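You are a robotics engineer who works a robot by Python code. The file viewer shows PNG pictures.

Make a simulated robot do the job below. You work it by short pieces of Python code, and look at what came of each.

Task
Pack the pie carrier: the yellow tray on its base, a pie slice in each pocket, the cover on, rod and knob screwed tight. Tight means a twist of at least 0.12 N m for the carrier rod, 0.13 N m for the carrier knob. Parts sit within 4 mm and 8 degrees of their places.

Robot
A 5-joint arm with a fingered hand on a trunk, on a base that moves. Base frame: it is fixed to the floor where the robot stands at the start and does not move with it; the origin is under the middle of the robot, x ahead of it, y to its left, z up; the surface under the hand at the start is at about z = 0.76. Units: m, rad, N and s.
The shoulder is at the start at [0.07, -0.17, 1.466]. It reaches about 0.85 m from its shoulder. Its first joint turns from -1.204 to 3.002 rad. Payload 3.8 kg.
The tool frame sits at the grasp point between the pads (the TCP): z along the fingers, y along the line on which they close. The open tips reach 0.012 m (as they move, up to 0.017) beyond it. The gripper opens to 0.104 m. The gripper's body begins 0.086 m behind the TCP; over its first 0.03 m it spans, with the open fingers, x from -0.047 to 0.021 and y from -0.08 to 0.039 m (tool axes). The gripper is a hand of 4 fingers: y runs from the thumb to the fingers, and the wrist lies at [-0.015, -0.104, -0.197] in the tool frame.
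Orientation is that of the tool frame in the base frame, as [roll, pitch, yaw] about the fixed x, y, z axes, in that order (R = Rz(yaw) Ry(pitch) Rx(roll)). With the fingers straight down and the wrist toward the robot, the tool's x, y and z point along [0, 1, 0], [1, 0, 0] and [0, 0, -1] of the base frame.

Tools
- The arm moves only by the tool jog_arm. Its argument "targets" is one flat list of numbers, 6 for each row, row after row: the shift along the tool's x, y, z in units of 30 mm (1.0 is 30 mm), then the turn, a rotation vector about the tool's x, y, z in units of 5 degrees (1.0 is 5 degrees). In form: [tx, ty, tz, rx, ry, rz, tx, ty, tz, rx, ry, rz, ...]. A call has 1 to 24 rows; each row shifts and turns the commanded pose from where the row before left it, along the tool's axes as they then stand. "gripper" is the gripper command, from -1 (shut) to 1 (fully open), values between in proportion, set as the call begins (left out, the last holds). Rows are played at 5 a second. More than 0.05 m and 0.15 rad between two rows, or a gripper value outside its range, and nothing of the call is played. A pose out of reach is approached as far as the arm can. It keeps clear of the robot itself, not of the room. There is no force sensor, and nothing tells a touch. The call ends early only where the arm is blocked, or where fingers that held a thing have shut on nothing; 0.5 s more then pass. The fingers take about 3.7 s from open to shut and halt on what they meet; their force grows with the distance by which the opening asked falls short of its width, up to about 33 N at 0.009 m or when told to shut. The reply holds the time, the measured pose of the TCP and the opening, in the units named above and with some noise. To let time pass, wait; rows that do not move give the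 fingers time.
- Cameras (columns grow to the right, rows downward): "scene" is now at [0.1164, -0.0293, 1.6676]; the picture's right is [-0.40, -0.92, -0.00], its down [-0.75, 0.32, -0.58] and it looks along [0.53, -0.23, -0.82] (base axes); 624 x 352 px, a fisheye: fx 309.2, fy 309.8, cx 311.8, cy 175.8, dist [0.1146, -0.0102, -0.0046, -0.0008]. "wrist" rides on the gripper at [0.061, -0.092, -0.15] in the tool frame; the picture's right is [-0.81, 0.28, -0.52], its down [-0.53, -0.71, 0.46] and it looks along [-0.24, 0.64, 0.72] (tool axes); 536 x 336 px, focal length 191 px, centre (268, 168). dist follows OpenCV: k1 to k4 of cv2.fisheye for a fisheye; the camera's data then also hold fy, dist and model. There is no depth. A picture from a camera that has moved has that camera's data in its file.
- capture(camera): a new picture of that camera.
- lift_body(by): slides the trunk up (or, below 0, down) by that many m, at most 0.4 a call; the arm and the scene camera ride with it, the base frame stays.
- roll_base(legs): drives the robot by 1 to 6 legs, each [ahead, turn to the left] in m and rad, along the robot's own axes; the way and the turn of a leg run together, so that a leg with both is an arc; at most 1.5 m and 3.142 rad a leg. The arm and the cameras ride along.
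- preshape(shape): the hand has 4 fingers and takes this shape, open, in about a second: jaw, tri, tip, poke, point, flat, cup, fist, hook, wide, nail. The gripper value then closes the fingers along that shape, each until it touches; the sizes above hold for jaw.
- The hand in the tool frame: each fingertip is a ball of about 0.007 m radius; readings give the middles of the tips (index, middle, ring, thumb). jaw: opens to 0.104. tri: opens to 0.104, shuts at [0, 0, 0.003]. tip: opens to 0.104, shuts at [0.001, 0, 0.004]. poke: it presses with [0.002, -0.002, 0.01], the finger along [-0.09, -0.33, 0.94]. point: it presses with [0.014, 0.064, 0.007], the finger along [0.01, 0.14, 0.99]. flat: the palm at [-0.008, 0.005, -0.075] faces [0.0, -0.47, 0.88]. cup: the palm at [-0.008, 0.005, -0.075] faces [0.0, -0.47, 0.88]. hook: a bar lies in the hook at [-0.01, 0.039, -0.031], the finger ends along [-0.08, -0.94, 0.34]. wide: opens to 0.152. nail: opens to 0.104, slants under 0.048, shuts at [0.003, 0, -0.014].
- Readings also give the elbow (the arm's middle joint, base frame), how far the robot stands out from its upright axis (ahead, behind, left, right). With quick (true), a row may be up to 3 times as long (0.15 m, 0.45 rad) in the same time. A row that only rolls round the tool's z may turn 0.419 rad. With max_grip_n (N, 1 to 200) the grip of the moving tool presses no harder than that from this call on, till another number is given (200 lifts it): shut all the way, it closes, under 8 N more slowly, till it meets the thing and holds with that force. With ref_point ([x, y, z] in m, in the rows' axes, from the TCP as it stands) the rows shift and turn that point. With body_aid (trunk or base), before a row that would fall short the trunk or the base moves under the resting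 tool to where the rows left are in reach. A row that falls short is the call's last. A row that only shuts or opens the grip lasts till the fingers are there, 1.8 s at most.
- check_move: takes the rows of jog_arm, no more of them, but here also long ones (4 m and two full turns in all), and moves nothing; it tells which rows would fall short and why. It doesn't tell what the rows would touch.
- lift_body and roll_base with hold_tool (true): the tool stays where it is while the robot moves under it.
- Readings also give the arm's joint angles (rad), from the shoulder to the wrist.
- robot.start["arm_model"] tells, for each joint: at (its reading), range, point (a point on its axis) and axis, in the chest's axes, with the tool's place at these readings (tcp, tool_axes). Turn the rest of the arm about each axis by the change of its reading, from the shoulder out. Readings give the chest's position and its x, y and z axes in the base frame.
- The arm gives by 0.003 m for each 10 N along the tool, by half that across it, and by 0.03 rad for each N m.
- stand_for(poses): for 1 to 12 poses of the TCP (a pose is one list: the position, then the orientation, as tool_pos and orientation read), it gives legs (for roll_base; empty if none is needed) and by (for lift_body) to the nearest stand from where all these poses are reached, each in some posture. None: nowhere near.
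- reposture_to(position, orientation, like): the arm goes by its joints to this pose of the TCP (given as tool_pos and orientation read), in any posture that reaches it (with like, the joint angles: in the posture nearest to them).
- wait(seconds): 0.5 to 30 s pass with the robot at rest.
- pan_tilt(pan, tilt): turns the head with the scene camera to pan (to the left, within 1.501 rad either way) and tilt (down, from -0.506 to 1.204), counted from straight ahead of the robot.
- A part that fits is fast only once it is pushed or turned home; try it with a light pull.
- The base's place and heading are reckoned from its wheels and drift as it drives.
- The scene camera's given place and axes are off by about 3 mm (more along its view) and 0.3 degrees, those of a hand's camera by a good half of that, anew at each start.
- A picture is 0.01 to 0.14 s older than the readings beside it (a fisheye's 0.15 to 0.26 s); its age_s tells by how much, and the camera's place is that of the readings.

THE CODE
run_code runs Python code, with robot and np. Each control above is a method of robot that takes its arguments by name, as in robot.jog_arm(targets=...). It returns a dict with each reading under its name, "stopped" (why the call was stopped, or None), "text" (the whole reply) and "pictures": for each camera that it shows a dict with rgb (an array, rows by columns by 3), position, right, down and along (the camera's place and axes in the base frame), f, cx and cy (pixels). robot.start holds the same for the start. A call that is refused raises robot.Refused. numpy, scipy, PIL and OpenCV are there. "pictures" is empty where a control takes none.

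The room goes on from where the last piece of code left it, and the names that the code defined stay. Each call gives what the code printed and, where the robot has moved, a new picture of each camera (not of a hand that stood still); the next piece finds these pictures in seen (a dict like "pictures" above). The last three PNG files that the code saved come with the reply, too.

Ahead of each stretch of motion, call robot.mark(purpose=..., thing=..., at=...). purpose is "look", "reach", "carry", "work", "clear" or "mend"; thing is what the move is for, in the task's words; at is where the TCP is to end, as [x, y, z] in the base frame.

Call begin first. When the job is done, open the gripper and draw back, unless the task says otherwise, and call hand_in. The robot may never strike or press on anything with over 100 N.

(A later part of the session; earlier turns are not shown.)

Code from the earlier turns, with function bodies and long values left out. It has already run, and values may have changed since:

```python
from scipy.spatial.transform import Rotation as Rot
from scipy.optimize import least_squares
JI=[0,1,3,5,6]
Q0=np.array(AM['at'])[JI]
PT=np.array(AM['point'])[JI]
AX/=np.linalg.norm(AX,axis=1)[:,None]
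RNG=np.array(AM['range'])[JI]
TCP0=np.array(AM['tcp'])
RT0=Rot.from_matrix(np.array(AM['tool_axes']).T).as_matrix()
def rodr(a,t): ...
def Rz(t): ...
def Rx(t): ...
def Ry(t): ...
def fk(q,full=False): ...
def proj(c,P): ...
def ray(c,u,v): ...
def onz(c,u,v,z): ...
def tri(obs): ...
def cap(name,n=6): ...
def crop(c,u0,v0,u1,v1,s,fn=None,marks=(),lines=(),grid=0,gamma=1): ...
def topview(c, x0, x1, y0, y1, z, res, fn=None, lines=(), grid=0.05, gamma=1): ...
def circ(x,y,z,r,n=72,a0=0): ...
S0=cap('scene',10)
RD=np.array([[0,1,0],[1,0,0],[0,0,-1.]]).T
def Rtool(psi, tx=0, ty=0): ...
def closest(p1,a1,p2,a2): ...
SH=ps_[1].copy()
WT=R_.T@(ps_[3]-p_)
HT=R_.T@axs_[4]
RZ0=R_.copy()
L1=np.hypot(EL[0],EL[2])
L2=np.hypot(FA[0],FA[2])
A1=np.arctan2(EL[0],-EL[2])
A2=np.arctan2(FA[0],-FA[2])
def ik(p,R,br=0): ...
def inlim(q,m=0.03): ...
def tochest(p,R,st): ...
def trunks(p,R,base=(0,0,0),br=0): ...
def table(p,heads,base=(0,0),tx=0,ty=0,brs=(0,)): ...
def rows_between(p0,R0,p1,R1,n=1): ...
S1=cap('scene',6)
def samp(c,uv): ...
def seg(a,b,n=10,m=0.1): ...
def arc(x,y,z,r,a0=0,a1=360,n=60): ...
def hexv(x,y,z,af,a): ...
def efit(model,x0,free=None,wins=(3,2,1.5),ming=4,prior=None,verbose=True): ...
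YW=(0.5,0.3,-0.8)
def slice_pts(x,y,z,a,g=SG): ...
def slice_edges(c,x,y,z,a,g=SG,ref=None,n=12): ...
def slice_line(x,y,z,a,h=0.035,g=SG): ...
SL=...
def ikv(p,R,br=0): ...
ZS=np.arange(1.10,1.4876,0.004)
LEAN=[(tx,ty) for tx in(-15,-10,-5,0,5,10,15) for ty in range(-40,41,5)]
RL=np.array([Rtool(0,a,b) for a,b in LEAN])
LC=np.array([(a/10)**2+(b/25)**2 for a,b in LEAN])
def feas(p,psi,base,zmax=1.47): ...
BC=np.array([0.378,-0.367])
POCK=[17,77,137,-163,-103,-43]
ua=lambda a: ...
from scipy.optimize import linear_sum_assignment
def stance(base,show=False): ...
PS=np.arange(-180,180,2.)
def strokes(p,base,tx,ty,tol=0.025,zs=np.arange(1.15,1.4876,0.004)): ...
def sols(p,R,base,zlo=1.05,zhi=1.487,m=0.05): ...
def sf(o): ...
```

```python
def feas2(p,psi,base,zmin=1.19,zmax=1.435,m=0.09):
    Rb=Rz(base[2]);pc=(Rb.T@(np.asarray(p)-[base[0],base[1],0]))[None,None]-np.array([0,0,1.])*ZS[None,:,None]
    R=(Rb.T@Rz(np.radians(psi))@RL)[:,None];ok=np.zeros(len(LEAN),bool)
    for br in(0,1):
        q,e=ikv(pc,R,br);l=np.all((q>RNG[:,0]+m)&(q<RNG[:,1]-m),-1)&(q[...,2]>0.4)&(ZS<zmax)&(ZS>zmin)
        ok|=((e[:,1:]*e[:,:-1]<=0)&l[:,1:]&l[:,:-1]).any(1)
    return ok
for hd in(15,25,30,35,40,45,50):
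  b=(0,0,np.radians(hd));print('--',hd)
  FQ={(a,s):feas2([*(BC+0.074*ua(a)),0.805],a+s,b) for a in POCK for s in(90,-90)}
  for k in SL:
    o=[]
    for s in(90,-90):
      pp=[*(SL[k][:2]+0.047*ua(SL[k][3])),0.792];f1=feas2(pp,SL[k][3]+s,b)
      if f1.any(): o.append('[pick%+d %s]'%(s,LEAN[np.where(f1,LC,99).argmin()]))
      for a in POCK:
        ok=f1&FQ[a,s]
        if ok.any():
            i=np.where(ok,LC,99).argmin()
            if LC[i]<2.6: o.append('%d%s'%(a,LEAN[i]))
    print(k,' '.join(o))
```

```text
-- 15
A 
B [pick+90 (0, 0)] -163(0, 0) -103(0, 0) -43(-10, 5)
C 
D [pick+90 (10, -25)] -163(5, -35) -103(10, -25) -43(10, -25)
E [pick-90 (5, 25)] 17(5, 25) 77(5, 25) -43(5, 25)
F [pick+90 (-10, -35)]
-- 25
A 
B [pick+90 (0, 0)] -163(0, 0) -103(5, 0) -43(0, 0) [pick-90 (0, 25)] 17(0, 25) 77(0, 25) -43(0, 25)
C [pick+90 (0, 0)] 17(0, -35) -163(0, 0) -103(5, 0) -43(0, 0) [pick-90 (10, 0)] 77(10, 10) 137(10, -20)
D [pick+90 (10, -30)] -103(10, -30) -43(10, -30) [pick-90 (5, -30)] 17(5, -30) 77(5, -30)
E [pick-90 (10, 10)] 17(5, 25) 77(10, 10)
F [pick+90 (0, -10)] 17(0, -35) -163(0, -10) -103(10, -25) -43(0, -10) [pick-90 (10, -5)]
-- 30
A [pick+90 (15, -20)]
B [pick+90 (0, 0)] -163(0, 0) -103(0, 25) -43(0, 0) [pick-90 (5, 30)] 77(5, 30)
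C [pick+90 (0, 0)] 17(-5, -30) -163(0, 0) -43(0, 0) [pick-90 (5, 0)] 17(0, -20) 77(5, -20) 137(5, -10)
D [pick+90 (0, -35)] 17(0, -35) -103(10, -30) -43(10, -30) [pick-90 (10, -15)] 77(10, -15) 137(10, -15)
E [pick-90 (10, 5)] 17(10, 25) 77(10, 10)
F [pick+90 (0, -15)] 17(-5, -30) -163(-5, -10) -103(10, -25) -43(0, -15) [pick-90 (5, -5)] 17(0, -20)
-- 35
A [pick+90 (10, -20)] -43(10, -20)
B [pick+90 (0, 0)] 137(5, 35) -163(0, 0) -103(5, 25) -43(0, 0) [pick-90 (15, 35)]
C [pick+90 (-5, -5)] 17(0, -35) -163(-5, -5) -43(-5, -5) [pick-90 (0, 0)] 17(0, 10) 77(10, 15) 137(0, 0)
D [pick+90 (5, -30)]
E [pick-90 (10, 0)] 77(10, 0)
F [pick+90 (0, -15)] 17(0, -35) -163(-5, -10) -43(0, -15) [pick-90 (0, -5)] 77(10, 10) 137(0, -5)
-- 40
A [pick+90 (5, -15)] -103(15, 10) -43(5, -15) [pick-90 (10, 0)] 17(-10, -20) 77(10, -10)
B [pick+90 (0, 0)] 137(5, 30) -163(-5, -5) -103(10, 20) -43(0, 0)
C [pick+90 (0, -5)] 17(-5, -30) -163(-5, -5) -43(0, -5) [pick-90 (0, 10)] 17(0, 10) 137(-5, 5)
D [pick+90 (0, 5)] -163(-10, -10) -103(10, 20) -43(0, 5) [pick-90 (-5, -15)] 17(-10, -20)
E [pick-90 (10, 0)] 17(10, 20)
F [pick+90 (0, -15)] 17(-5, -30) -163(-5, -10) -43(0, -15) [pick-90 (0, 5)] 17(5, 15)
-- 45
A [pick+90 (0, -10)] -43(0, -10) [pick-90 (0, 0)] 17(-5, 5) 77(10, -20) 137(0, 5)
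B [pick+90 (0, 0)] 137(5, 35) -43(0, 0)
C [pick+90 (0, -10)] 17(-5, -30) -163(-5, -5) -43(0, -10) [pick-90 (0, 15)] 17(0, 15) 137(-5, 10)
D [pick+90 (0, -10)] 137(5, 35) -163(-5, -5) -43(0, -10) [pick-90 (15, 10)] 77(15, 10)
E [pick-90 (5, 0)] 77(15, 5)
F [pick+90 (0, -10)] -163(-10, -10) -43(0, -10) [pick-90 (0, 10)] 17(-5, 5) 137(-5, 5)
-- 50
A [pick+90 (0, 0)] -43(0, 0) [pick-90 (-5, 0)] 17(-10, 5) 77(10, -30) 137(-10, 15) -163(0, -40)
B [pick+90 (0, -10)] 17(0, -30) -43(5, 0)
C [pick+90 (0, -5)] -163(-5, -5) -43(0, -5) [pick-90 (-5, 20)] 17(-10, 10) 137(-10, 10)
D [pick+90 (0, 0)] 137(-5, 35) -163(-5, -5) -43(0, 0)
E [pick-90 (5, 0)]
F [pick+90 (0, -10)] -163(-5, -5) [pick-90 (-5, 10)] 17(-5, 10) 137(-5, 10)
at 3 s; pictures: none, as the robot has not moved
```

```python
LEAN=[(tx,ty) for tx in np.arange(-12,12.1,1.5) for ty in np.arange(-24,24.1,2)]
RL=np.array([Rtool(0,a,b) for a,b in LEAN]);LC=np.array([(a/10)**2+(b/25)**2 for a,b in LEAN]);LEAN=[(float(a),float(b)) for a,b in LEAN]
for hd in(37,40,43,46):
  b=(0,0,np.radians(hd));print('--',hd)
  for psi in(16,-44):
    f1=feas2((0.741,-0.127,0.778),psi,b,1.1)
    if f1.any(): print('pick',psi,LEAN[np.where(f1,LC,99).argmin()])
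    for d in(1,-59,61,121):
        ok=f1&feas2((0.378,-0.367,0.797),psi+d,b,1.15,1.455,0.06)
        if ok.any():
            i=np.where(ok,LC,99).argmin();print('tray',psi,d,LEAN[i],sf(sols((0.741,-0.127,0.778),Rtool(psi,*LEAN[i]),b)),'=>',sf(sols((0.378,-0.367,0.797),Rtool(psi+d,*LEAN[i]),b)))
  for k,s,a in[('A',-90,137),('D',90,-43),('F',-90,17),('C',90,-163),('C',-90,17),('F',90,-163),('D',90,-163),('F',90,-43),('C',90,-43),('A',-90,17),('F',-90,137)]:
      pp=[*(SL[k][:2]+0.047*ua(SL[k][3])),0.790];pq=[*(BC+0.074*ua(a)),0.803];ok=feas2(pp,SL[k][3]+s,b,1.15,1.44,0.06)&feas2(pq,a+s,b,1.15,1.44,0.06)
      if ok.any():
            i=np.where(ok,LC,99).argmin();print(k,s,a,round(SL[k][3]+s),LEAN[i],sf(sols(pp,Rtool(SL[k][3]+s,*LEAN[i]),b)),'=>',sf(sols(pq,Rtool(a+s,*LEAN[i]),b)))
crop(S1,480,120,624,352,5,'a.png',grid=10)
crop(S0,365,75,525,275,6,'b.png',grid=10)
```

```text
-- 37
pick 16 (0.0, 4.0)
tray 16 1 (0.0, 4.0) 1.124 [-1.04  2.1   1.37  0.01  2.44] => 1.452 [-0.76  0.71  0.96  0.38  1.02]
tray 16 -59 (-1.5, -20.0) 1.375 [ 0.47  0.5   0.5  -0.4   0.16] => 1.362 [-0.85  0.83  1.75 -1.29  1.82]
tray 16 61 (-1.5, -20.0) 1.375 [ 0.47  0.5   0.5  -0.4   0.16] => 1.379 [-1.    0.9   1.13  0.68  0.14]
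pick -44 (0.0, 0.0)
tray -44 1 (3.0, -6.0) 1.105 [ 0.59  0.69  1.28 -1.76  1.02] => 1.365 [-1.03  0.94  1.75 -0.95  2.13]
tray -44 -59 (-3.0, 12.0) 1.234 [ 0.25  0.66  1.28 -1.21  1.42] => 1.449 [-0.55  0.57  1.33 -1.27  2.69]
tray -44 61 (0.0, 4.0) 1.226 [ 0.37  0.63  1.19 -1.34  1.27] => 1.452 [-0.76  0.71  0.96  0.38  1.02]
A -90 137 80 (0.0, 0.0) 1.154 [-0.88  1.97  1.81  0.22  1.36] => 1.410 [-1.03  0.81  1.35  0.37  0.66]
D 90 -43 63 (0.0, 0.0) 1.163 [-0.9   1.84  2.29 -0.44  1.48] => 1.347 [-0.99  1.06  0.98  0.71  0.92]
F -90 17 -106 (-6.0, -12.0) 1.418 [-0.07  0.35  1.26 -1.9   2.33] => 1.433 [-0.34  0.63  1.25 -1.37  1.93]
C 90 -163 75 (-1.5, -4.0) 1.270 [-1.02  1.47  1.54  0.38  0.88] => 1.412 [-0.91  0.69  1.64 -1.16  2.36]
C -90 17 -105 (-1.5, 4.0) 1.381 [-0.02  0.5   1.28 -1.74  2.38] => 1.433 [-0.54  0.68  1.38 -1.12  2.22]
F 90 -163 74 (-3.0, -4.0) 1.305 [-1.08  1.22  1.82  0.12  0.64] => 1.394 [-0.96  0.72  1.71 -1.22  2.4 ]
D 90 -163 63 (0.0, 0.0) 1.163 [-0.9   1.84  2.29 -0.44  1.48] => 1.389 [-1.03  0.77  1.74 -1.12  2.51]
F 90 -43 74 (0.0, -8.0) 1.308 [-1.08  1.2   1.88 -0.01  0.58] => 1.378 [-0.91  0.97  0.98  0.59  0.74]
C 90 -43 75 (-1.5, -4.0) 1.270 [-1.02  1.47  1.54  0.38  0.88] => 1.363 [-0.93  1.    0.95  0.68  0.82]
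A -90 17 80 (-4.5, -2.0) 1.152 [-0.83  1.86  1.83  0.21  1.27] => 1.427 [-0.48  0.67  1.38 -1.25  2.12]
F -90 137 -106 (0.0, 0.0) 1.388 [-0.25  0.39  1.6  -1.87  2.49] => 1.410 [-1.03  0.81  1.35  0.37  0.66]
-- 40
pick 16 (0.0, 4.0)
tray 16 1 (1.5, 6.0) 1.137 [-1.04  2.01  1.32  0.07  2.42] => 1.450 [-0.78  0.71  0.91  0.43  1.08]
tray 16 -59 (-3.0, -20.0) 1.379 [ 0.39  0.54  0.54 -0.37  0.24] => 1.355 [-0.93  0.85  1.77 -1.29  1.93]
tray 16 61 (-3.0, -20.0) 1.379 [ 0.39  0.54  0.54 -0.37  0.24] => 1.387 [-0.97  0.84  1.02  0.78  0.13]
pick -44 (0.0, 0.0)
tray -44 1 (3.0, -8.0) 1.189 [ 0.49  0.68  1.11 -1.56  1.1 ] => 1.381 [-1.01  0.88  1.68 -0.94  2.09]
tray -44 -59 (-3.0, 14.0) 1.277 [ 0.18  0.67  1.17 -1.05  1.52] => 1.449 [-0.6   0.57  1.33 -1.24  2.78]
tray -44 61 (1.5, 6.0) 1.309 [ 0.35  0.61  0.9  -1.04  1.35] => 1.450 [-0.78  0.71  0.91  0.43  1.08]
A -90 137 80 (0.0, 0.0) 1.179 [-0.92  1.87  1.78  0.21  1.31] => 1.424 [-1.01  0.75  1.26  0.42  0.65]
D 90 -43 63 (0.0, 0.0) 1.187 [-0.93  1.72  2.25 -0.44  1.39] => 1.355 [-0.98  1.01  0.89  0.76  0.91]
F -90 17 -106 (4.5, 14.0) 1.326 [-0.47  0.48  1.97 -1.9   2.77] => 1.434 [-0.7   0.72  1.39 -0.87  2.49]
C 90 -163 75 (0.0, 0.0) 1.276 [-1.06  1.47  1.48  0.45  0.95] => 1.391 [-1.07  0.75  1.72 -1.09  2.56]
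C -90 17 -105 (-1.5, 6.0) 1.414 [-0.04  0.49  1.16 -1.6   2.45] => 1.435 [-0.61  0.69  1.38 -1.07  2.33]
F 90 -163 74 (-3.0, -6.0) 1.323 [-1.07  1.11  1.77  0.13  0.56] => 1.421 [-0.9   0.65  1.58 -1.18  2.36]
D 90 -163 63 (0.0, 0.0) 1.187 [-0.93  1.72  2.25 -0.44  1.39] => 1.391 [-1.07  0.75  1.72 -1.09  2.56]
F 90 -43 74 (-1.5, -6.0) 1.322 [-1.08  1.13  1.79  0.09  0.58] => 1.381 [-0.89  0.92  0.85  0.71  0.76]
C 90 -43 75 (0.0, 0.0) 1.276 [-1.06  1.47  1.48  0.45  0.95] => 1.355 [-0.98  1.01  0.89  0.76  0.91]
A -90 17 80 (-1.5, 6.0) 1.167 [-0.91  1.88  1.71  0.38  1.38] => 1.435 [-0.61  0.69  1.38 -1.07  2.33]
F -90 137 -106 (0.0, 2.0) 1.418 [-0.27  0.38  1.5  -1.75  2.56] => 1.415 [-1.03  0.78  1.28  0.44  0.7 ]
-- 43
pick 16 (-1.5, 2.0)
tray 16 1 (0.0, 10.0) 1.141 [-0.96  1.85  1.3   0.11  2.34] => 1.451 [-0.74  0.67  0.72  0.63  1.12]
tray 16 -59 (0.0, -22.0) 1.384 [ 0.4   0.57  0.46 -0.39  0.24] => 1.403 [-0.83  0.73  1.56 -1.18  1.81]
tray 16 61 (0.0, -22.0) 1.384 [ 0.4   0.57  0.46 -0.39  0.24] => 1.408 [-0.93  0.76  0.94  0.76  0.07]
pick -44 (0.0, 0.0)
tray -44 1 (0.0, -12.0) 1.147 [ 0.47  0.76  1.21 -1.7   1.08] => 1.362 [-1.08  0.91  1.75 -1.07  2.17]
tray -44 -59 (-3.0, 16.0) 1.308 [ 0.12  0.69  1.08 -0.91  1.62] => 1.447 [-0.66  0.58  1.34 -1.21  2.87]
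tray -44 61 (0.0, 10.0) 1.338 [ 0.27  0.64  0.84 -0.89  1.47] => 1.451 [-0.74  0.67  0.72  0.63  1.12]
tray -44 121 (-3.0, -10.0) 1.126 [ 0.43  0.79  1.31 -1.74  1.12] => 1.361 [-1.08  0.92  1.04  0.84  0.34]
A -90 137 80 (0.0, 2.0) 1.199 [-0.95  1.8   1.72  0.26  1.29] => 1.427 [-1.01  0.72  1.18  0.49  0.68]
D 90 -43 63 (1.5, -2.0) 1.205 [-0.96  1.64  2.24 -0.49  1.34] => 1.370 [-0.96  0.94  0.84  0.74  0.87]
F -90 17 -106 (-1.5, 8.0) 1.375 [-0.39  0.43  1.71 -1.86  2.7 ] => 1.431 [-0.69  0.71  1.39 -1.03  2.44]
C 90 -163 75 (0.0, -2.0) 1.294 [-1.05  1.37  1.45  0.43  0.88] => 1.423 [-0.99  0.66  1.57 -1.03  2.49]
C -90 17 -105 (-1.5, 10.0) 1.425 [-0.1   0.51  1.16 -1.54  2.56] => 1.413 [-0.76  0.75  1.48 -1.05  2.53]
F 90 -163 74 (-3.0, -4.0) 1.334 [-1.08  1.07  1.71  0.19  0.59] => 1.410 [-0.99  0.67  1.62 -1.14  2.48]
D 90 -163 63 (-3.0, -4.0) 1.209 [-0.91  1.45  2.24 -0.5   1.14] => 1.410 [-0.99  0.67  1.62 -1.14  2.48]
F 90 -43 74 (-1.5, -6.0) 1.337 [-1.08  1.06  1.73  0.13  0.55] => 1.390 [-0.86  0.87  0.74  0.78  0.75]
C 90 -43 75 (0.0, 0.0) 1.289 [-1.06  1.4   1.43  0.47  0.92] => 1.362 [-0.96  0.95  0.81  0.82  0.89]
A -90 17 80 (-1.5, 8.0) 1.186 [-0.94  1.81  1.65  0.42  1.36] => 1.431 [-0.69  0.71  1.39 -1.03  2.44]
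F -90 137 -106 (-1.5, 4.0) 1.423 [-0.31  0.39  1.48 -1.73  2.63] => 1.421 [-1.01  0.73  1.16  0.56  0.71]
-- 46
pick 16 (0.0, 4.0)
tray 16 1 (0.0, 12.0) 1.155 [-0.94  1.75  1.26  0.15  2.29] => 1.450 [-0.71  0.64  0.57  0.75  1.15]
tray 16 -59 (-1.5, -22.0) 1.386 [ 0.31  0.61  0.52 -0.37  0.35] => 1.395 [-0.9   0.75  1.59 -1.19  1.91]
tray 16 61 (-7.5, -6.0) 1.173 [-1.01  1.81  1.48 -0.36  2.18] => 1.345 [-1.08  0.9   0.91  1.04  0.4 ]
pick -44 (0.0, 0.0)
tray -44 1 (3.0, -10.0) 1.284 [ 0.44  0.69  0.78 -1.27  1.19] => 1.393 [-1.04  0.82  1.61 -0.91  2.14]
tray -44 -59 (-6.0, 16.0) 1.289 [ 0.01  0.77  1.19 -0.97  1.74] => 1.443 [-0.69  0.57  1.33 -1.25  2.91]
tray -44 61 (0.0, 12.0) 1.366 [ 0.26  0.65  0.69 -0.73  1.54] => 1.450 [-0.71  0.64  0.57  0.75  1.15]
tray -44 121 (-1.5, -10.0) 1.232 [ 0.35  0.74  1.05 -1.46  1.23] => 1.370 [-1.08  0.87  0.99  0.84  0.33]
A -90 137 80 (0.0, 4.0) 1.216 [-0.98  1.73  1.66  0.31  1.27] => 1.430 [-1.01  0.69  1.1   0.57  0.72]
D 90 -43 63 (0.0, -2.0) 1.229 [-0.96  1.46  2.18 -0.46  1.2 ] => 1.377 [-0.91  0.88  0.7   0.85  0.84]
F -90 17 -106 (-1.5, 10.0) 1.394 [-0.42  0.43  1.65 -1.78  2.78] => 1.422 [-0.79  0.74  1.43 -1.    2.58]
C 90 -163 75 (0.0, -2.0) 1.306 [-1.06  1.3   1.39  0.46  0.85] => 1.428 [-1.01  0.64  1.53 -1.    2.53]
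C -90 17 -105 (-3.0, 12.0) 1.430 [-0.14  0.52  1.14 -1.51  2.63] => 1.386 [-0.91  0.83  1.59 -1.08  2.71]
F 90 -163 74 (-4.5, -4.0) 1.349 [-1.07  0.99  1.62  0.27  0.55] => 1.400 [-1.05  0.67  1.65 -1.17  2.55]
D 90 -163 63 (0.0, -2.0) 1.229 [-0.96  1.46  2.18 -0.46  1.2 ] => 1.428 [-1.01  0.64  1.53 -1.    2.53]
F 90 -43 74 (0.0, -6.0) 1.349 [-1.08  1.01  1.69  0.13  0.54] => 1.396 [-0.85  0.83  0.67  0.8   0.75]
C 90 -43 75 (0.0, 0.0) 1.301 [-1.07  1.33  1.38  0.5   0.89] => 1.367 [-0.93  0.9   0.71  0.88  0.88]
A -90 17 80 (-1.5, 10.0) 1.202 [-0.97  1.74  1.59  0.47  1.35] => 1.422 [-0.79  0.74  1.43 -1.    2.58]
F -90 137 -106 (0.0, 8.0) 1.435 [-0.37  0.4   1.47 -1.64  2.74] => 1.411 [-1.06  0.74  1.14  0.61  0.8 ]
at 3 s; pictures: a.png, b.png
```

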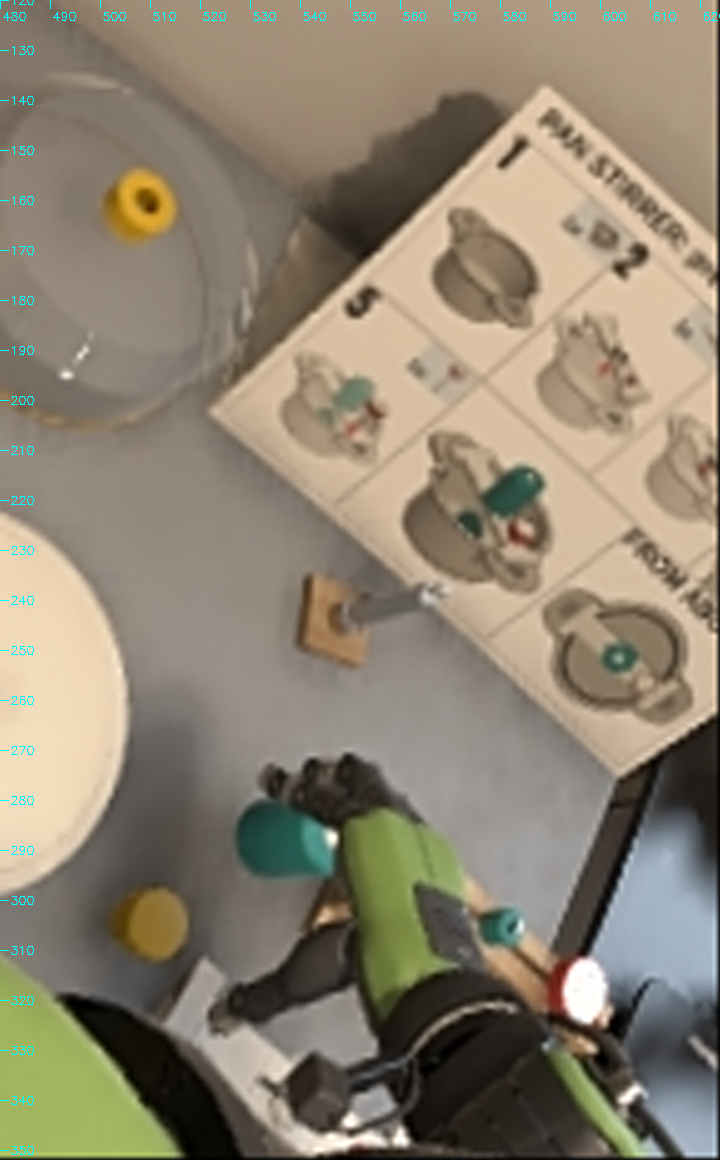

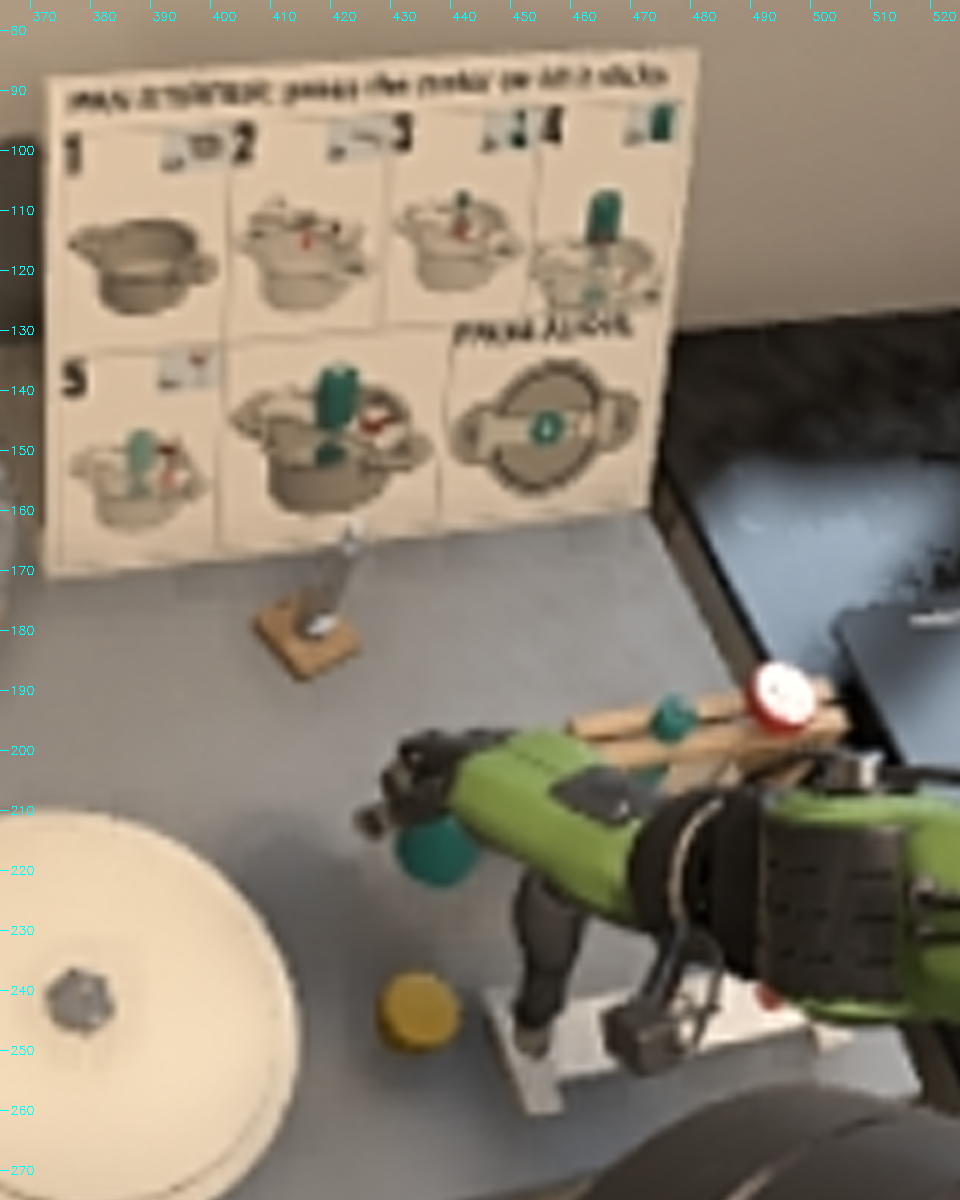

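```python
LOG=[]
def rd(r,show=True):
    global ST
    ST=dict(r);ST['p']=np.array(r['tool_pos']);ST['R']=Rot.from_euler('xyz',r['orientation']).as_matrix();ST['q']=np.array(r['joint angles'])[JI]
    ST['cp']=np.array(r['chest position']);ST['cR']=Rot.from_matrix(np.array(r['chest axes']).T).as_matrix();LOG.append({k:v for k,v in ST.items() if k!='pictures'})
    if show:
        p,R=fk(ST['q']);print('t',r['time_s'],'stop',r['stopped'],'| p',ST['p'],'psi,tx,ty',np.round(angs(ST['R']),2),'w',r['width'],'| q',ST['q'],'| chest',ST['cp'],'base',r['robot x, y, heading'],'| fk-p mm',np.round((ST['cp']+ST['cR']@p-ST['p'])*1e3,1))
        ex=[k for k in r if k not in robot.start]
        if ex: print({k:r[k] for k in ex})
    return ST
def angs(R):
    a=Rot.from_matrix(RD.T@R).as_euler('ZXY',degrees=True);return np.array([-a[0],a[1],a[2]])
robot.mark(purpose='reach',thing='yellow tray',at=[0.741,-0.127,0.778])
rd(robot.roll_base(legs=[[0,np.radians(39)]]))
rd(robot.pan_tilt(pan=-1.08,tilt=0.95))
r=robot.preshape(shape='tri');rd(r);print(r['text'])
S3=cap('scene');W3=cap('wrist')
crop(W3,0,0,536,336,3,'a.png',grid=20);crop(S3,150,50,550,352,4,'b.png',grid=20)
```

```text
t 5.7 stop None | p [ 0.5234 -0.1809  0.9595] psi,tx,ty [39.83 -0.21  0.  ] w 0.1036 | q [-0.923  1.278  1.696 -0.127  1.278] | chest [ 0.0009 -0.0014  1.4654] base [0.0001, -0.0039, 0.696] | fk-p mm [ 2.  -0.5 -0.1]
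t 8.4 stop None | p [ 0.5237 -0.1808  0.9595] psi,tx,ty [39.77 -0.21  0.  ] w 0.1036 | q [-0.923  1.278  1.696 -0.127  1.278] | chest [ 0.0013 -0.0009  1.4654] base [0.0001, -0.0038, 0.694] | fk-p mm [ 1.8 -0.7 -0.2]
t 9.3 stop None | p [ 0.5237 -0.1809  0.9595] psi,tx,ty [39.77 -0.21  0.  ] w 0.102 | q [-0.923  1.278  1.696 -0.127  1.278] | chest [ 0.0012 -0.0009  1.4654] base [0.0001, -0.0038, 0.694] | fk-p mm [ 1.7 -0.6 -0.2]
time_s: 9.3
tool_pos: [0.5237, -0.1809, 0.9595]
orientation: [3.138, 0.0, 2.265]
width: 0.102
shape: tri
fingertips: [[0.0081, 0.0587, 0.003], [-0.0085, 0.0593, 0.0036], [-0.0249, -0.0081, -0.0488], [0.0004, -0.0589, 0.0018]]
joint angles: [-0.923, 1.278, 0.0, 1.696, 0.0, -0.127, 1.278]
elbow: [0.3242, -0.3741, 1.3845]
trunk travel left (down, up): [-0.918, 0.022]
robot x, y, heading: [0.0001, -0.0038, 0.694]
stands out: [0.364, 0.272, 0.309, 0.568]
chest position: [0.0012, -0.0009, 1.4654]
chest axes: [[0.7692, 0.639, 0.0], [-0.639, 0.7692, 0.0003], [0.0002, -0.0002, 1.0]]
head pan, tilt: [-1.08, 0.951]
at 9 s; pictures: scene, wrist, a.png, b.png
```

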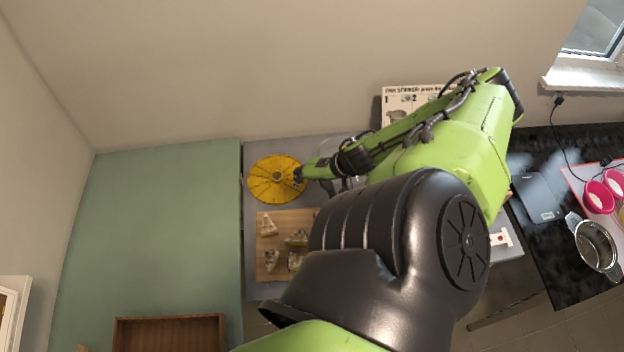

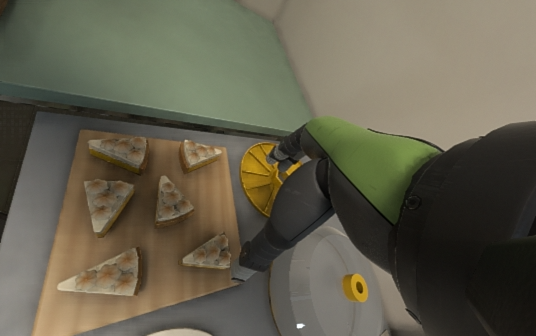

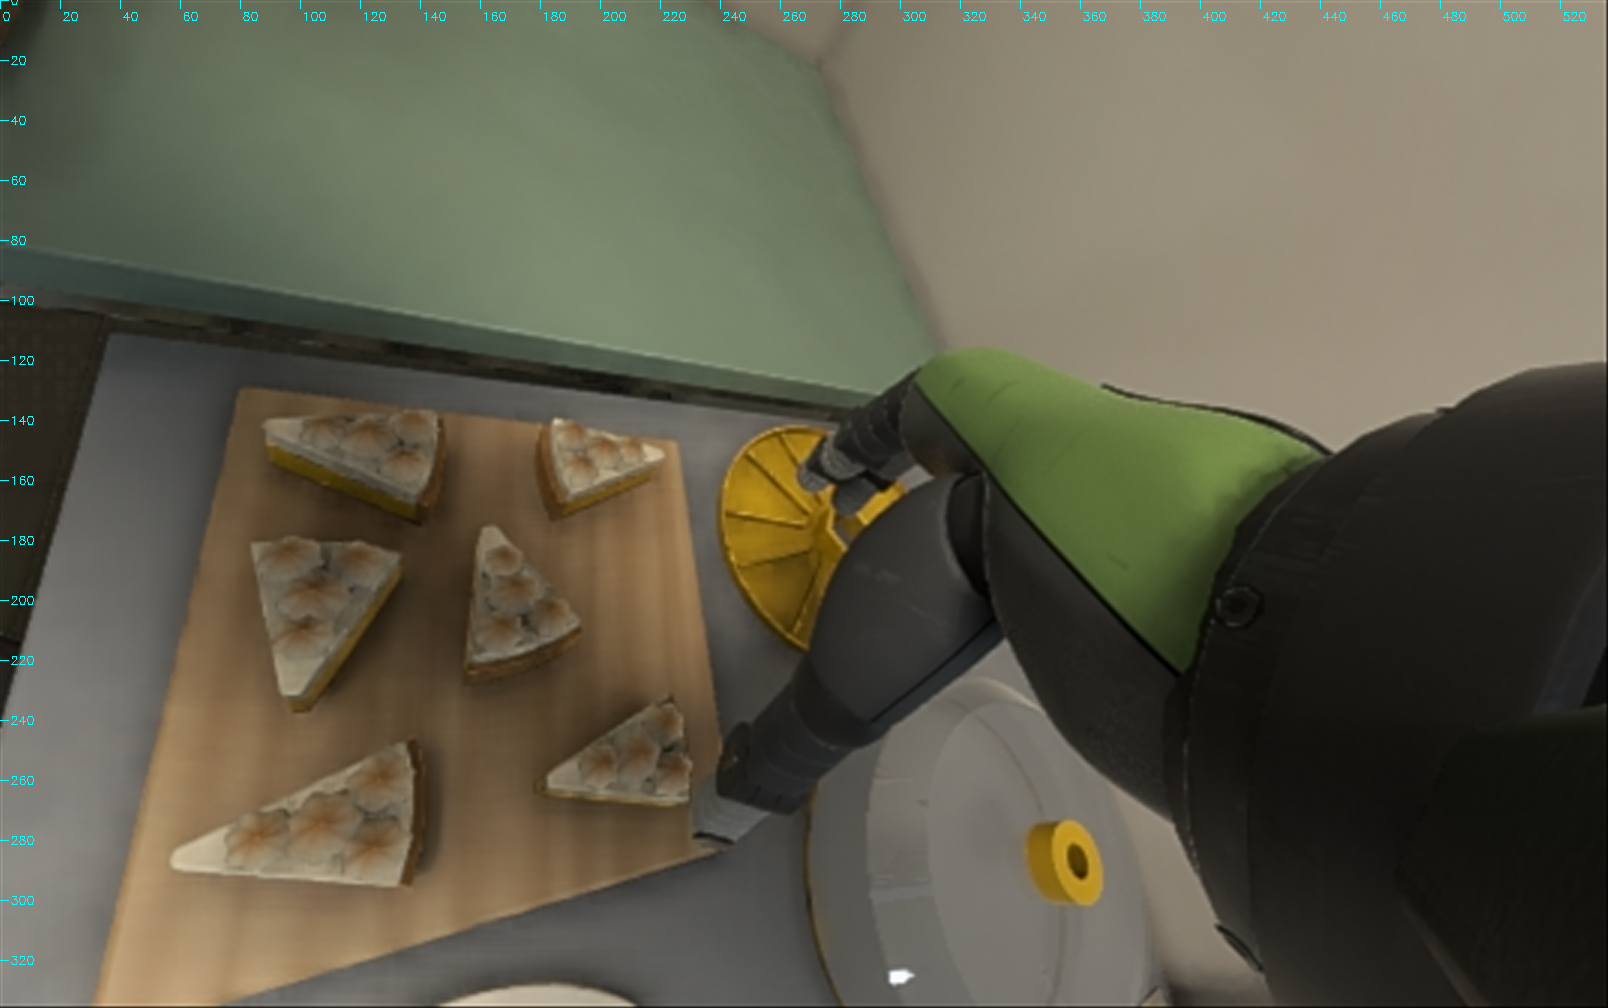

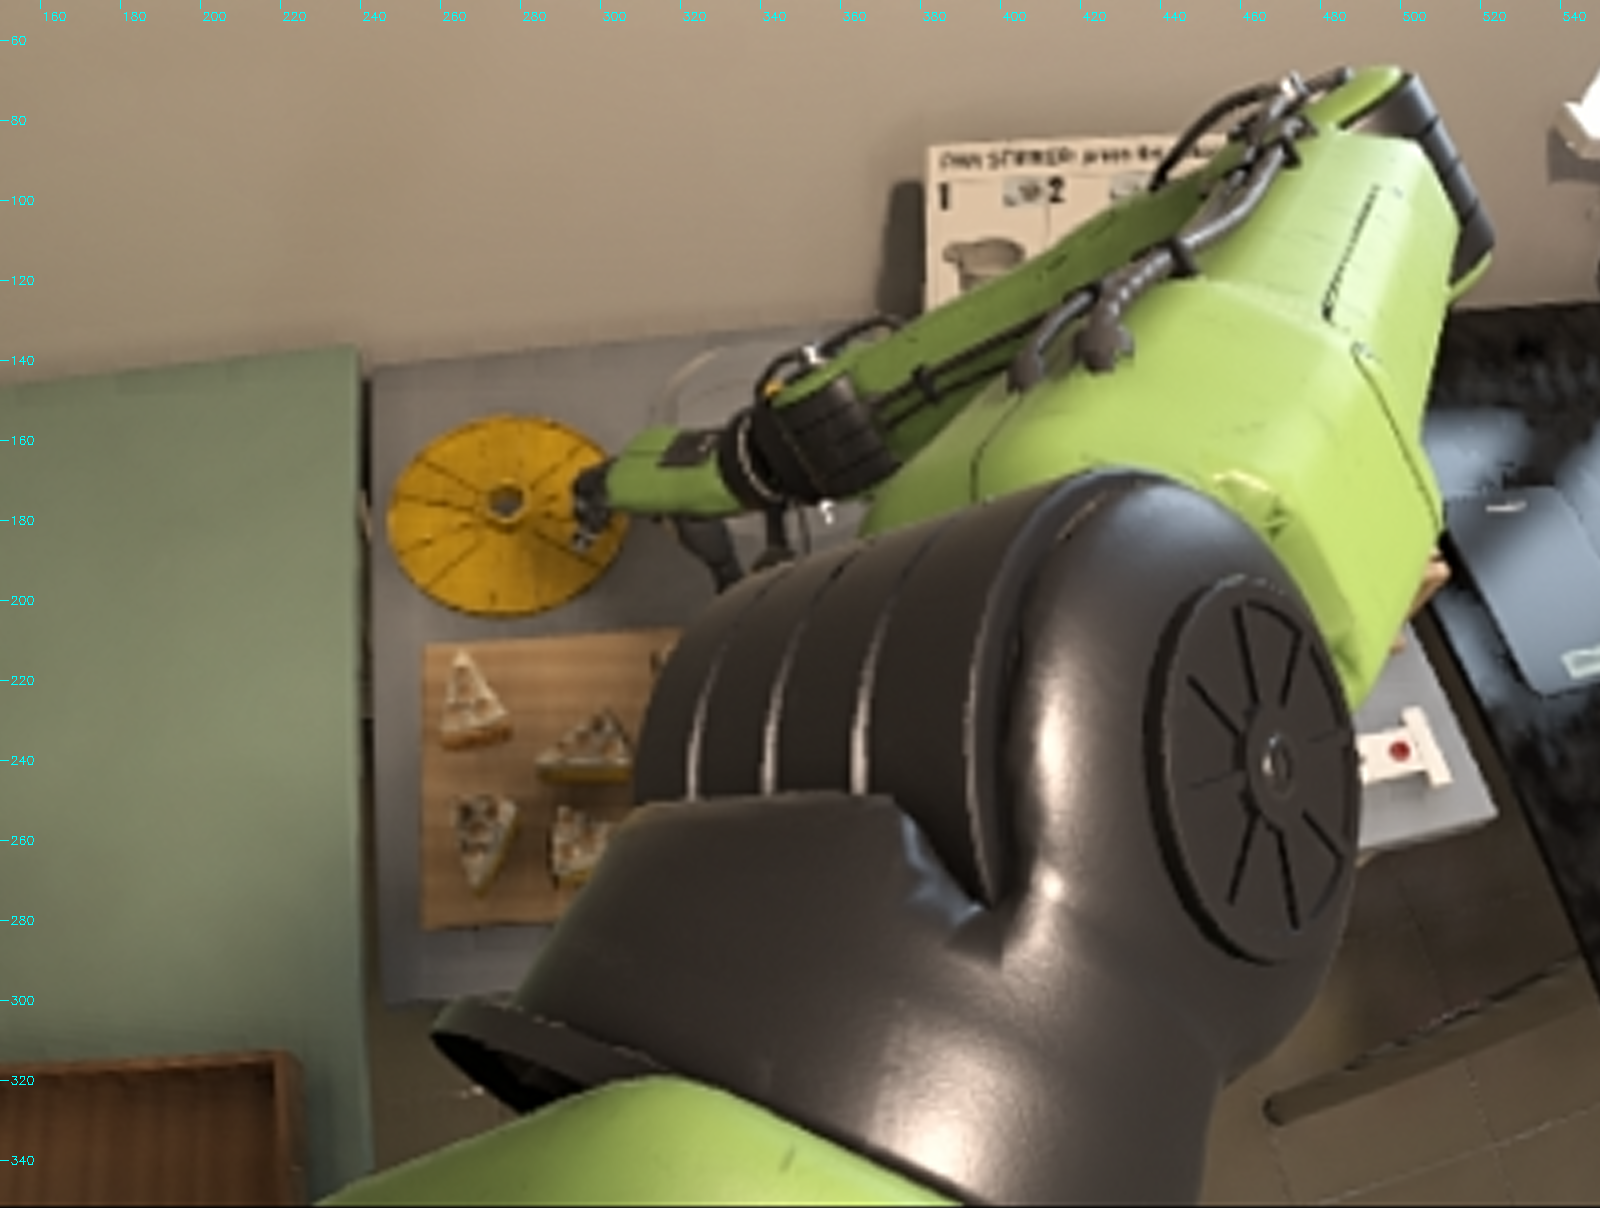

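```python
def tray_sil(c,x):
    a=np.degrees(np.arctan2(x[1]-c['position'][1],x[0]-c['position'][0]))
    return [(c,arc(x[0],x[1],x[2]+x[4],x[3],a-80,a+80),YW),(c,arc(x[0],x[1],x[2],x[3],a+100,a+260),YW)]
efit(lambda x:tray_sil(S3,x),[0.741,-0.128,0.76,0.106,0.009],[0,1,3])
for n,uv in[('NL',(80,129)),('FL',(226,147)),('FR',(243,284))]: print(n,onz(W3,*uv,0.769))
for n,uv in[('NL',(245.3,287)),('FL',(245.8,216.2)),('FR',(327,210))]: print(n,onz(S0,*uv,0.769))
for n,uv in[('NL',(255.5,281.5)),('FL',(256,211.3))]: print(n,onz(S3,*uv,0.769))
print('cover',onz(W3,359.3,286.8,0.8663))
print('green corner',tri([(S0,230,139.5),(W3,321,134)]))
def rodrv(a,t):
    K=np.array([[0,-a[2],a[1]],[a[2],0,-a[0]],[-a[1],a[0],0]]);return np.eye(3)+np.sin(t)[:,None,None]*K+(1-np.cos(t))[:,None,None]*(K@K)
def fkv(Q):
    n=len(Q);R=np.tile(np.eye(3),(n,1,1));t=np.zeros((n,3));ps=[]
    for i in range(5):
        ps.append(R@PT[i]+t);Ri=rodrv(AX[i],Q[:,i]-Q0[i]);t=t+np.einsum('nij,nj->ni',R,PT[i]-Ri@PT[i]);R=R@Ri
    return R@TCP0+t,R@RT0,np.stack(ps,1)
def wfk(Q,dz=0):
    p,R,ps=fkv(np.atleast_2d(Q));o=ST['cp']+[0,0,dz];return p@ST['cR'].T+o,ST['cR']@R,ps@ST['cR'].T+o
def curbase(): return (ST['cp'][0],ST['cp'][1],np.arctan2(ST['cR'][1,0],ST['cR'][0,0]))
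def plan(q0,q1,zmin,wt=1.0,N=16,dz=0,via=None,wl=3.0):
    t=np.linspace(0,1,N+1)[:,None];Qi=q0+(q1-q0)*t
    if via is not None: Qi=Qi+(np.array(via)-(q0+q1)/2)*4*t*(1-t)
    p,R,_=wfk(Qi,dz);up=R[0,2]*(1-t)+R[-1,2]*t;line=p[0]*(1-t)+p[-1]*t
    zm=np.minimum(zmin,np.minimum(p[0,2]+0.4*t[:,0],p[-1,2]+0.4*(1-t[:,0])))
    def res(x):
        Q=np.vstack([q0,x.reshape(-1,5),q1]);p,R,_=wfk(Q,dz)
        return np.concatenate([(np.diff(Q,2,0)*8).ravel(),(np.diff(Q,1,0)*1.5).ravel(),(np.diff(p,1,0)*8).ravel(),(np.diff(p,2,0)*20).ravel(),((R[:,2]-up)*wt).ravel(),((p-line)*wl*0.3).ravel(),np.maximum(0,zm-p[:,2])*60,
            (np.maximum(0,RNG[:,0]+.05-Q)*30).ravel(),(np.maximum(0,Q-RNG[:,1]+.05)*30).ravel()])
    o=least_squares(res,Qi[1:-1].ravel(),max_nfev=60);return np.vstack([q0,o.x.reshape(-1,5),q1])
from scipy.interpolate import CubicSpline
def timed(Q,vp=0.036,vr=0.125,nmin=2):
    cs=CubicSpline(np.linspace(0,1,len(Q)),Q);u=np.linspace(0,1,300);Qd=cs(u);p,R,_=wfk(Qd)
    dr=np.linalg.norm(Rot.from_matrix(np.transpose(R[:-1],(0,2,1))@R[1:]).as_rotvec(),axis=1)
    s=np.r_[0,np.cumsum(np.maximum.reduce([np.linalg.norm(np.diff(p,axis=0),axis=1)/vp,dr/vr,np.abs(np.diff(Qd,axis=0)).max(1)/0.2])+1e-9)]
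    n=max(nmin,int(np.ceil(s[-1]+1.6)));w=np.ones(n)
    if n>=4: w[[0,-1]]=0.4;w[[1,-2]]=0.8
    return cs(np.interp(np.cumsum(w)/w.sum()*s[-1],s,u))
def torows(p0,R0,P,Rs):
    out=[]
    for p,R in zip(P,Rs):
        out+=list(R0.T@(p-p0)/0.03)+list(np.degrees(Rot.from_matrix(R0.T@R).as_rotvec())/5);p0,R0=p,R
    return [float(v) for v in out]
def showpath(Qt,dz=0):
    p,R,ps=wfk(Qt,dz)
    for i in range(len(Qt)): print(i,np.round(p[i],3),np.round(angs(R[i]),1),np.round(Qt[i],2),'elb',np.round(ps[i,2],2))
b=curbase();print(b)
for ty in(0,2,4,5,6,7):
  for tx in(0,1):
    print(tx,ty,sf(sols((0.741,-0.127,0.780),Rtool(-44,tx,ty),b)),'=>',sf(sols((0.378,-0.367,0.799),Rtool(17,tx,ty),b)))
```

```text
fit [ 0.7426 -0.1198  0.76    0.1054  0.009 ] n 117 med|r| 0.11
NL [0.4067 0.0583 0.769 ]
FL [ 0.6354 -0.0124  0.769 ]
FR [ 0.5498 -0.2698  0.769 ]
NL [0.4104 0.056  0.769 ]
FL [ 0.6352 -0.0164  0.769 ]
FR [ 0.5513 -0.272   0.769 ]
NL [0.4085 0.0602 0.769 ]
FL [ 0.6357 -0.0111  0.769 ]
cover [ 0.6909 -0.3614  0.8663]
green corner (array([ 0.9326, -0.0489,  0.8216]), [array([-0.55,  1.  ]), array([1.35, 0.39])])
(np.float64(0.0012), np.float64(-0.0009), np.float64(0.6932018289204496))
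0 0 1.240 [ 0.36  0.66  1.13 -1.36  1.26] => 
1 0 1.255 [ 0.38  0.65  1.07 -1.31  1.26] => 
0 2 1.257 [ 0.34  0.65  1.1  -1.28  1.3 ] => 1.481 [-0.66  0.63  0.76  0.45  0.94]
1 2 1.273 [ 0.36  0.63  1.03 -1.23  1.29] => 1.475 [-0.7   0.65  0.83  0.41  0.97]
0 4 1.273 [ 0.32  0.64  1.07 -1.21  1.33] => 1.470 [-0.7   0.66  0.81  0.46  0.99]
1 4 1.288 [ 0.34  0.63  1.   -1.16  1.32] => 1.464 [-0.74  0.67  0.87  0.42  1.02]
0 5 1.279 [ 0.32  0.64  1.06 -1.18  1.35] => 1.465 [-0.72  0.67  0.83  0.47  1.02]
1 5 1.294 [ 0.34  0.62  0.98 -1.12  1.34] => 1.459 [-0.75  0.69  0.88  0.43  1.04]
0 6 1.286 [ 0.31  0.63  1.04 -1.14  1.36] => 1.459 [-0.74  0.68  0.84  0.48  1.04]
1 6 1.300 [ 0.33  0.62  0.97 -1.09  1.35] => 1.454 [-0.77  0.7   0.89  0.44  1.07]
0 7 1.291 [ 0.3   0.63  1.03 -1.11  1.38] => 1.454 [-0.75  0.69  0.86  0.49  1.07]
1 7 1.306 [ 0.33  0.61  0.95 -1.06  1.37] => 1.449 [-0.78  0.71  0.9   0.45  1.09]
at 9 s; pictures: none, as the robot has not moved
```

```python
gv=lambda w: float(np.clip(2*w/0.104-1,-1,1))
def runQ(Qt,check=True,**kw):
    p0,R0,_=wfk(ST['q']);p,R,_=wfk(Qt);rows=torows(p0[0],R0[0],p,R)
    n=len(Qt);k=int(np.ceil(n/24));cuts=[round(i*n/k) for i in range(k+1)]
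    for a,b in zip(cuts[:-1],cuts[1:]):
        rr=rows[6*a:6*b]
        if check:
            c=robot.check_move(targets=rr)
            if 'every row is in reach' not in c: print('CHECK',c['text']);return False
        r=robot.jog_arm(targets=rr,**kw);rd(r)
        if r['stopped']: print(r['text']);return False
    print('q err',np.round(ST['q']-Qt[-1],4));return True
def lift(d):
    r=robot.lift_body(by=float(d));rd(r)
    if r['stopped']: print(r['text'])
    return not r['stopped']
TP=np.array([0.742,-0.121,0.780])
zt,qt=sols(TP,Rtool(-43.5,0.5,5),curbase())[-1];print(zt,qt)
Qt=timed(plan(ST['q'],qt,0.94));showpath(Qt)
robot.mark(purpose='reach',thing='yellow tray',at=list(TP))
if runQ(Qt,gripper=gv(0.064)):
    print(ST['text'])
    lift(zt+0.06-ST['cp'][2])
    W4=cap('wrist');crop(W4,130,90,400,300,5,'a.png',grid=10)
```

```text
1.2806427575451664 [ 0.3306  0.6278  1.0426 -1.1711  1.3338]
0 [ 0.53  -0.182  0.958] [37.  -0.9 -0.3] [-0.9   1.25  1.7  -0.16  1.28] elb [ 0.32 -0.38  1.38]
1 [ 0.54  -0.182  0.956] [31.8 -2.4 -0.6] [-0.85  1.2   1.69 -0.23  1.29] elb [ 0.31 -0.38  1.36]
2 [ 0.553 -0.181  0.952] [25.1 -4.2 -0.7] [-0.78  1.13  1.69 -0.31  1.31] elb [ 0.3  -0.37  1.34]
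3 [ 0.565 -0.18   0.949] [18.4 -5.8 -0.4] [-0.72  1.06  1.68 -0.4   1.32] elb [ 0.29 -0.37  1.32]
4 [ 0.579 -0.177  0.946] [11.6 -7.1  0.2] [-0.64  1.    1.66 -0.48  1.33] elb [ 0.28 -0.36  1.3 ]
5 [ 0.594 -0.174  0.943] [ 4.8 -8.1  0.9] [-0.56  0.94  1.63 -0.58  1.34] elb [ 0.28 -0.35  1.28]
6 [ 0.611 -0.17   0.941] [-2.2 -8.7  1.8] [-0.46  0.88  1.6  -0.67  1.34] elb [ 0.28 -0.33  1.26]
7 [ 0.63  -0.165  0.94 ] [-9.1 -8.8  2.8] [-0.36  0.83  1.56 -0.76  1.35] elb [ 0.28 -0.31  1.24]
8 [ 0.65  -0.158  0.94 ] [-16.1  -8.3   3.6] [-0.25  0.78  1.5  -0.85  1.35] elb [ 0.29 -0.29  1.22]
9 [ 0.671 -0.151  0.94 ] [-22.9  -7.2   4.4] [-0.13  0.73  1.42 -0.94  1.35] elb [ 0.31 -0.26  1.21]
10 [ 0.693 -0.143  0.943] [-29.6  -5.4   4.9] [ 0.    0.69  1.32 -1.02  1.34] elb [ 0.32 -0.23  1.2 ]
11 [ 0.716 -0.134  0.95 ] [-36.1  -3.1   5.1] [ 0.15  0.66  1.2  -1.09  1.34] elb [ 0.35 -0.2   1.2 ]
12 [ 0.734 -0.125  0.959] [-41.1  -0.8   5.1] [ 0.27  0.64  1.1  -1.15  1.34] elb [ 0.37 -0.18  1.21]
13 [ 0.742 -0.121  0.965] [-43.5   0.5   5. ] [ 0.33  0.63  1.04 -1.17  1.33] elb [ 0.38 -0.16  1.22]
t 12.5 stop None | p [ 0.7407 -0.1197  0.9632] psi,tx,ty [-43.63   0.83   4.81] w 0.064 | q [ 0.335  0.625  1.033 -1.171  1.33 ] | chest [ 0.0013 -0.0007  1.4654] base [0.0001, -0.0039, 0.694] | fk-p mm [ 0.5 -1.1 -0.5]
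{"joints allow a turn about the tool's z of": [0.0, 0.0]}
q err [ 0.0044 -0.0028 -0.0096  0.0001 -0.0038]
time_s: 12.5
tool_pos: [0.7407, -0.1197, 0.9632]
orientation: [-3.127, -0.084, 0.808]
width: 0.064
shape: tri
fingertips: [[0.0094, 0.0386, 0.0038], [-0.0085, 0.0391, 0.0048], [-0.0242, -0.0062, -0.0546], [-0.0006, -0.0402, 0.0027]]
joint angles: [0.335, 0.625, 0.0, 1.033, 0.0, -1.171, 1.33]
elbow: [0.3759, -0.164, 1.2146]
joints allow a turn about the tool's z of: [0.0, 0.0]
trunk travel left (down, up): [-0.918, 0.022]
robot x, y, heading: [0.0001, -0.0039, 0.694]
stands out: [0.545, 0.272, 0.309, 0.638]
chest position: [0.0013, -0.0007, 1.4654]
chest axes: [[0.7692, 0.639, -0.0001], [-0.639, 0.7692, 0.0002], [0.0002, -0.0001, 1.0]]
head pan, tilt: [-1.08, 0.951]
t 14.5 stop None | p [ 0.7393 -0.1218  0.8402] psi,tx,ty [-43.5    0.43   4.81] w 0.064 | q [ 0.33   0.628  1.045 -1.176  1.332] | chest [ 0.0002 -0.0004  1.3398] base [0.0001, -0.0038, 0.694] | fk-p mm [ 1.1  0.9 -0.7]
at 15 s; pictures: scene, wrist, a.png
```

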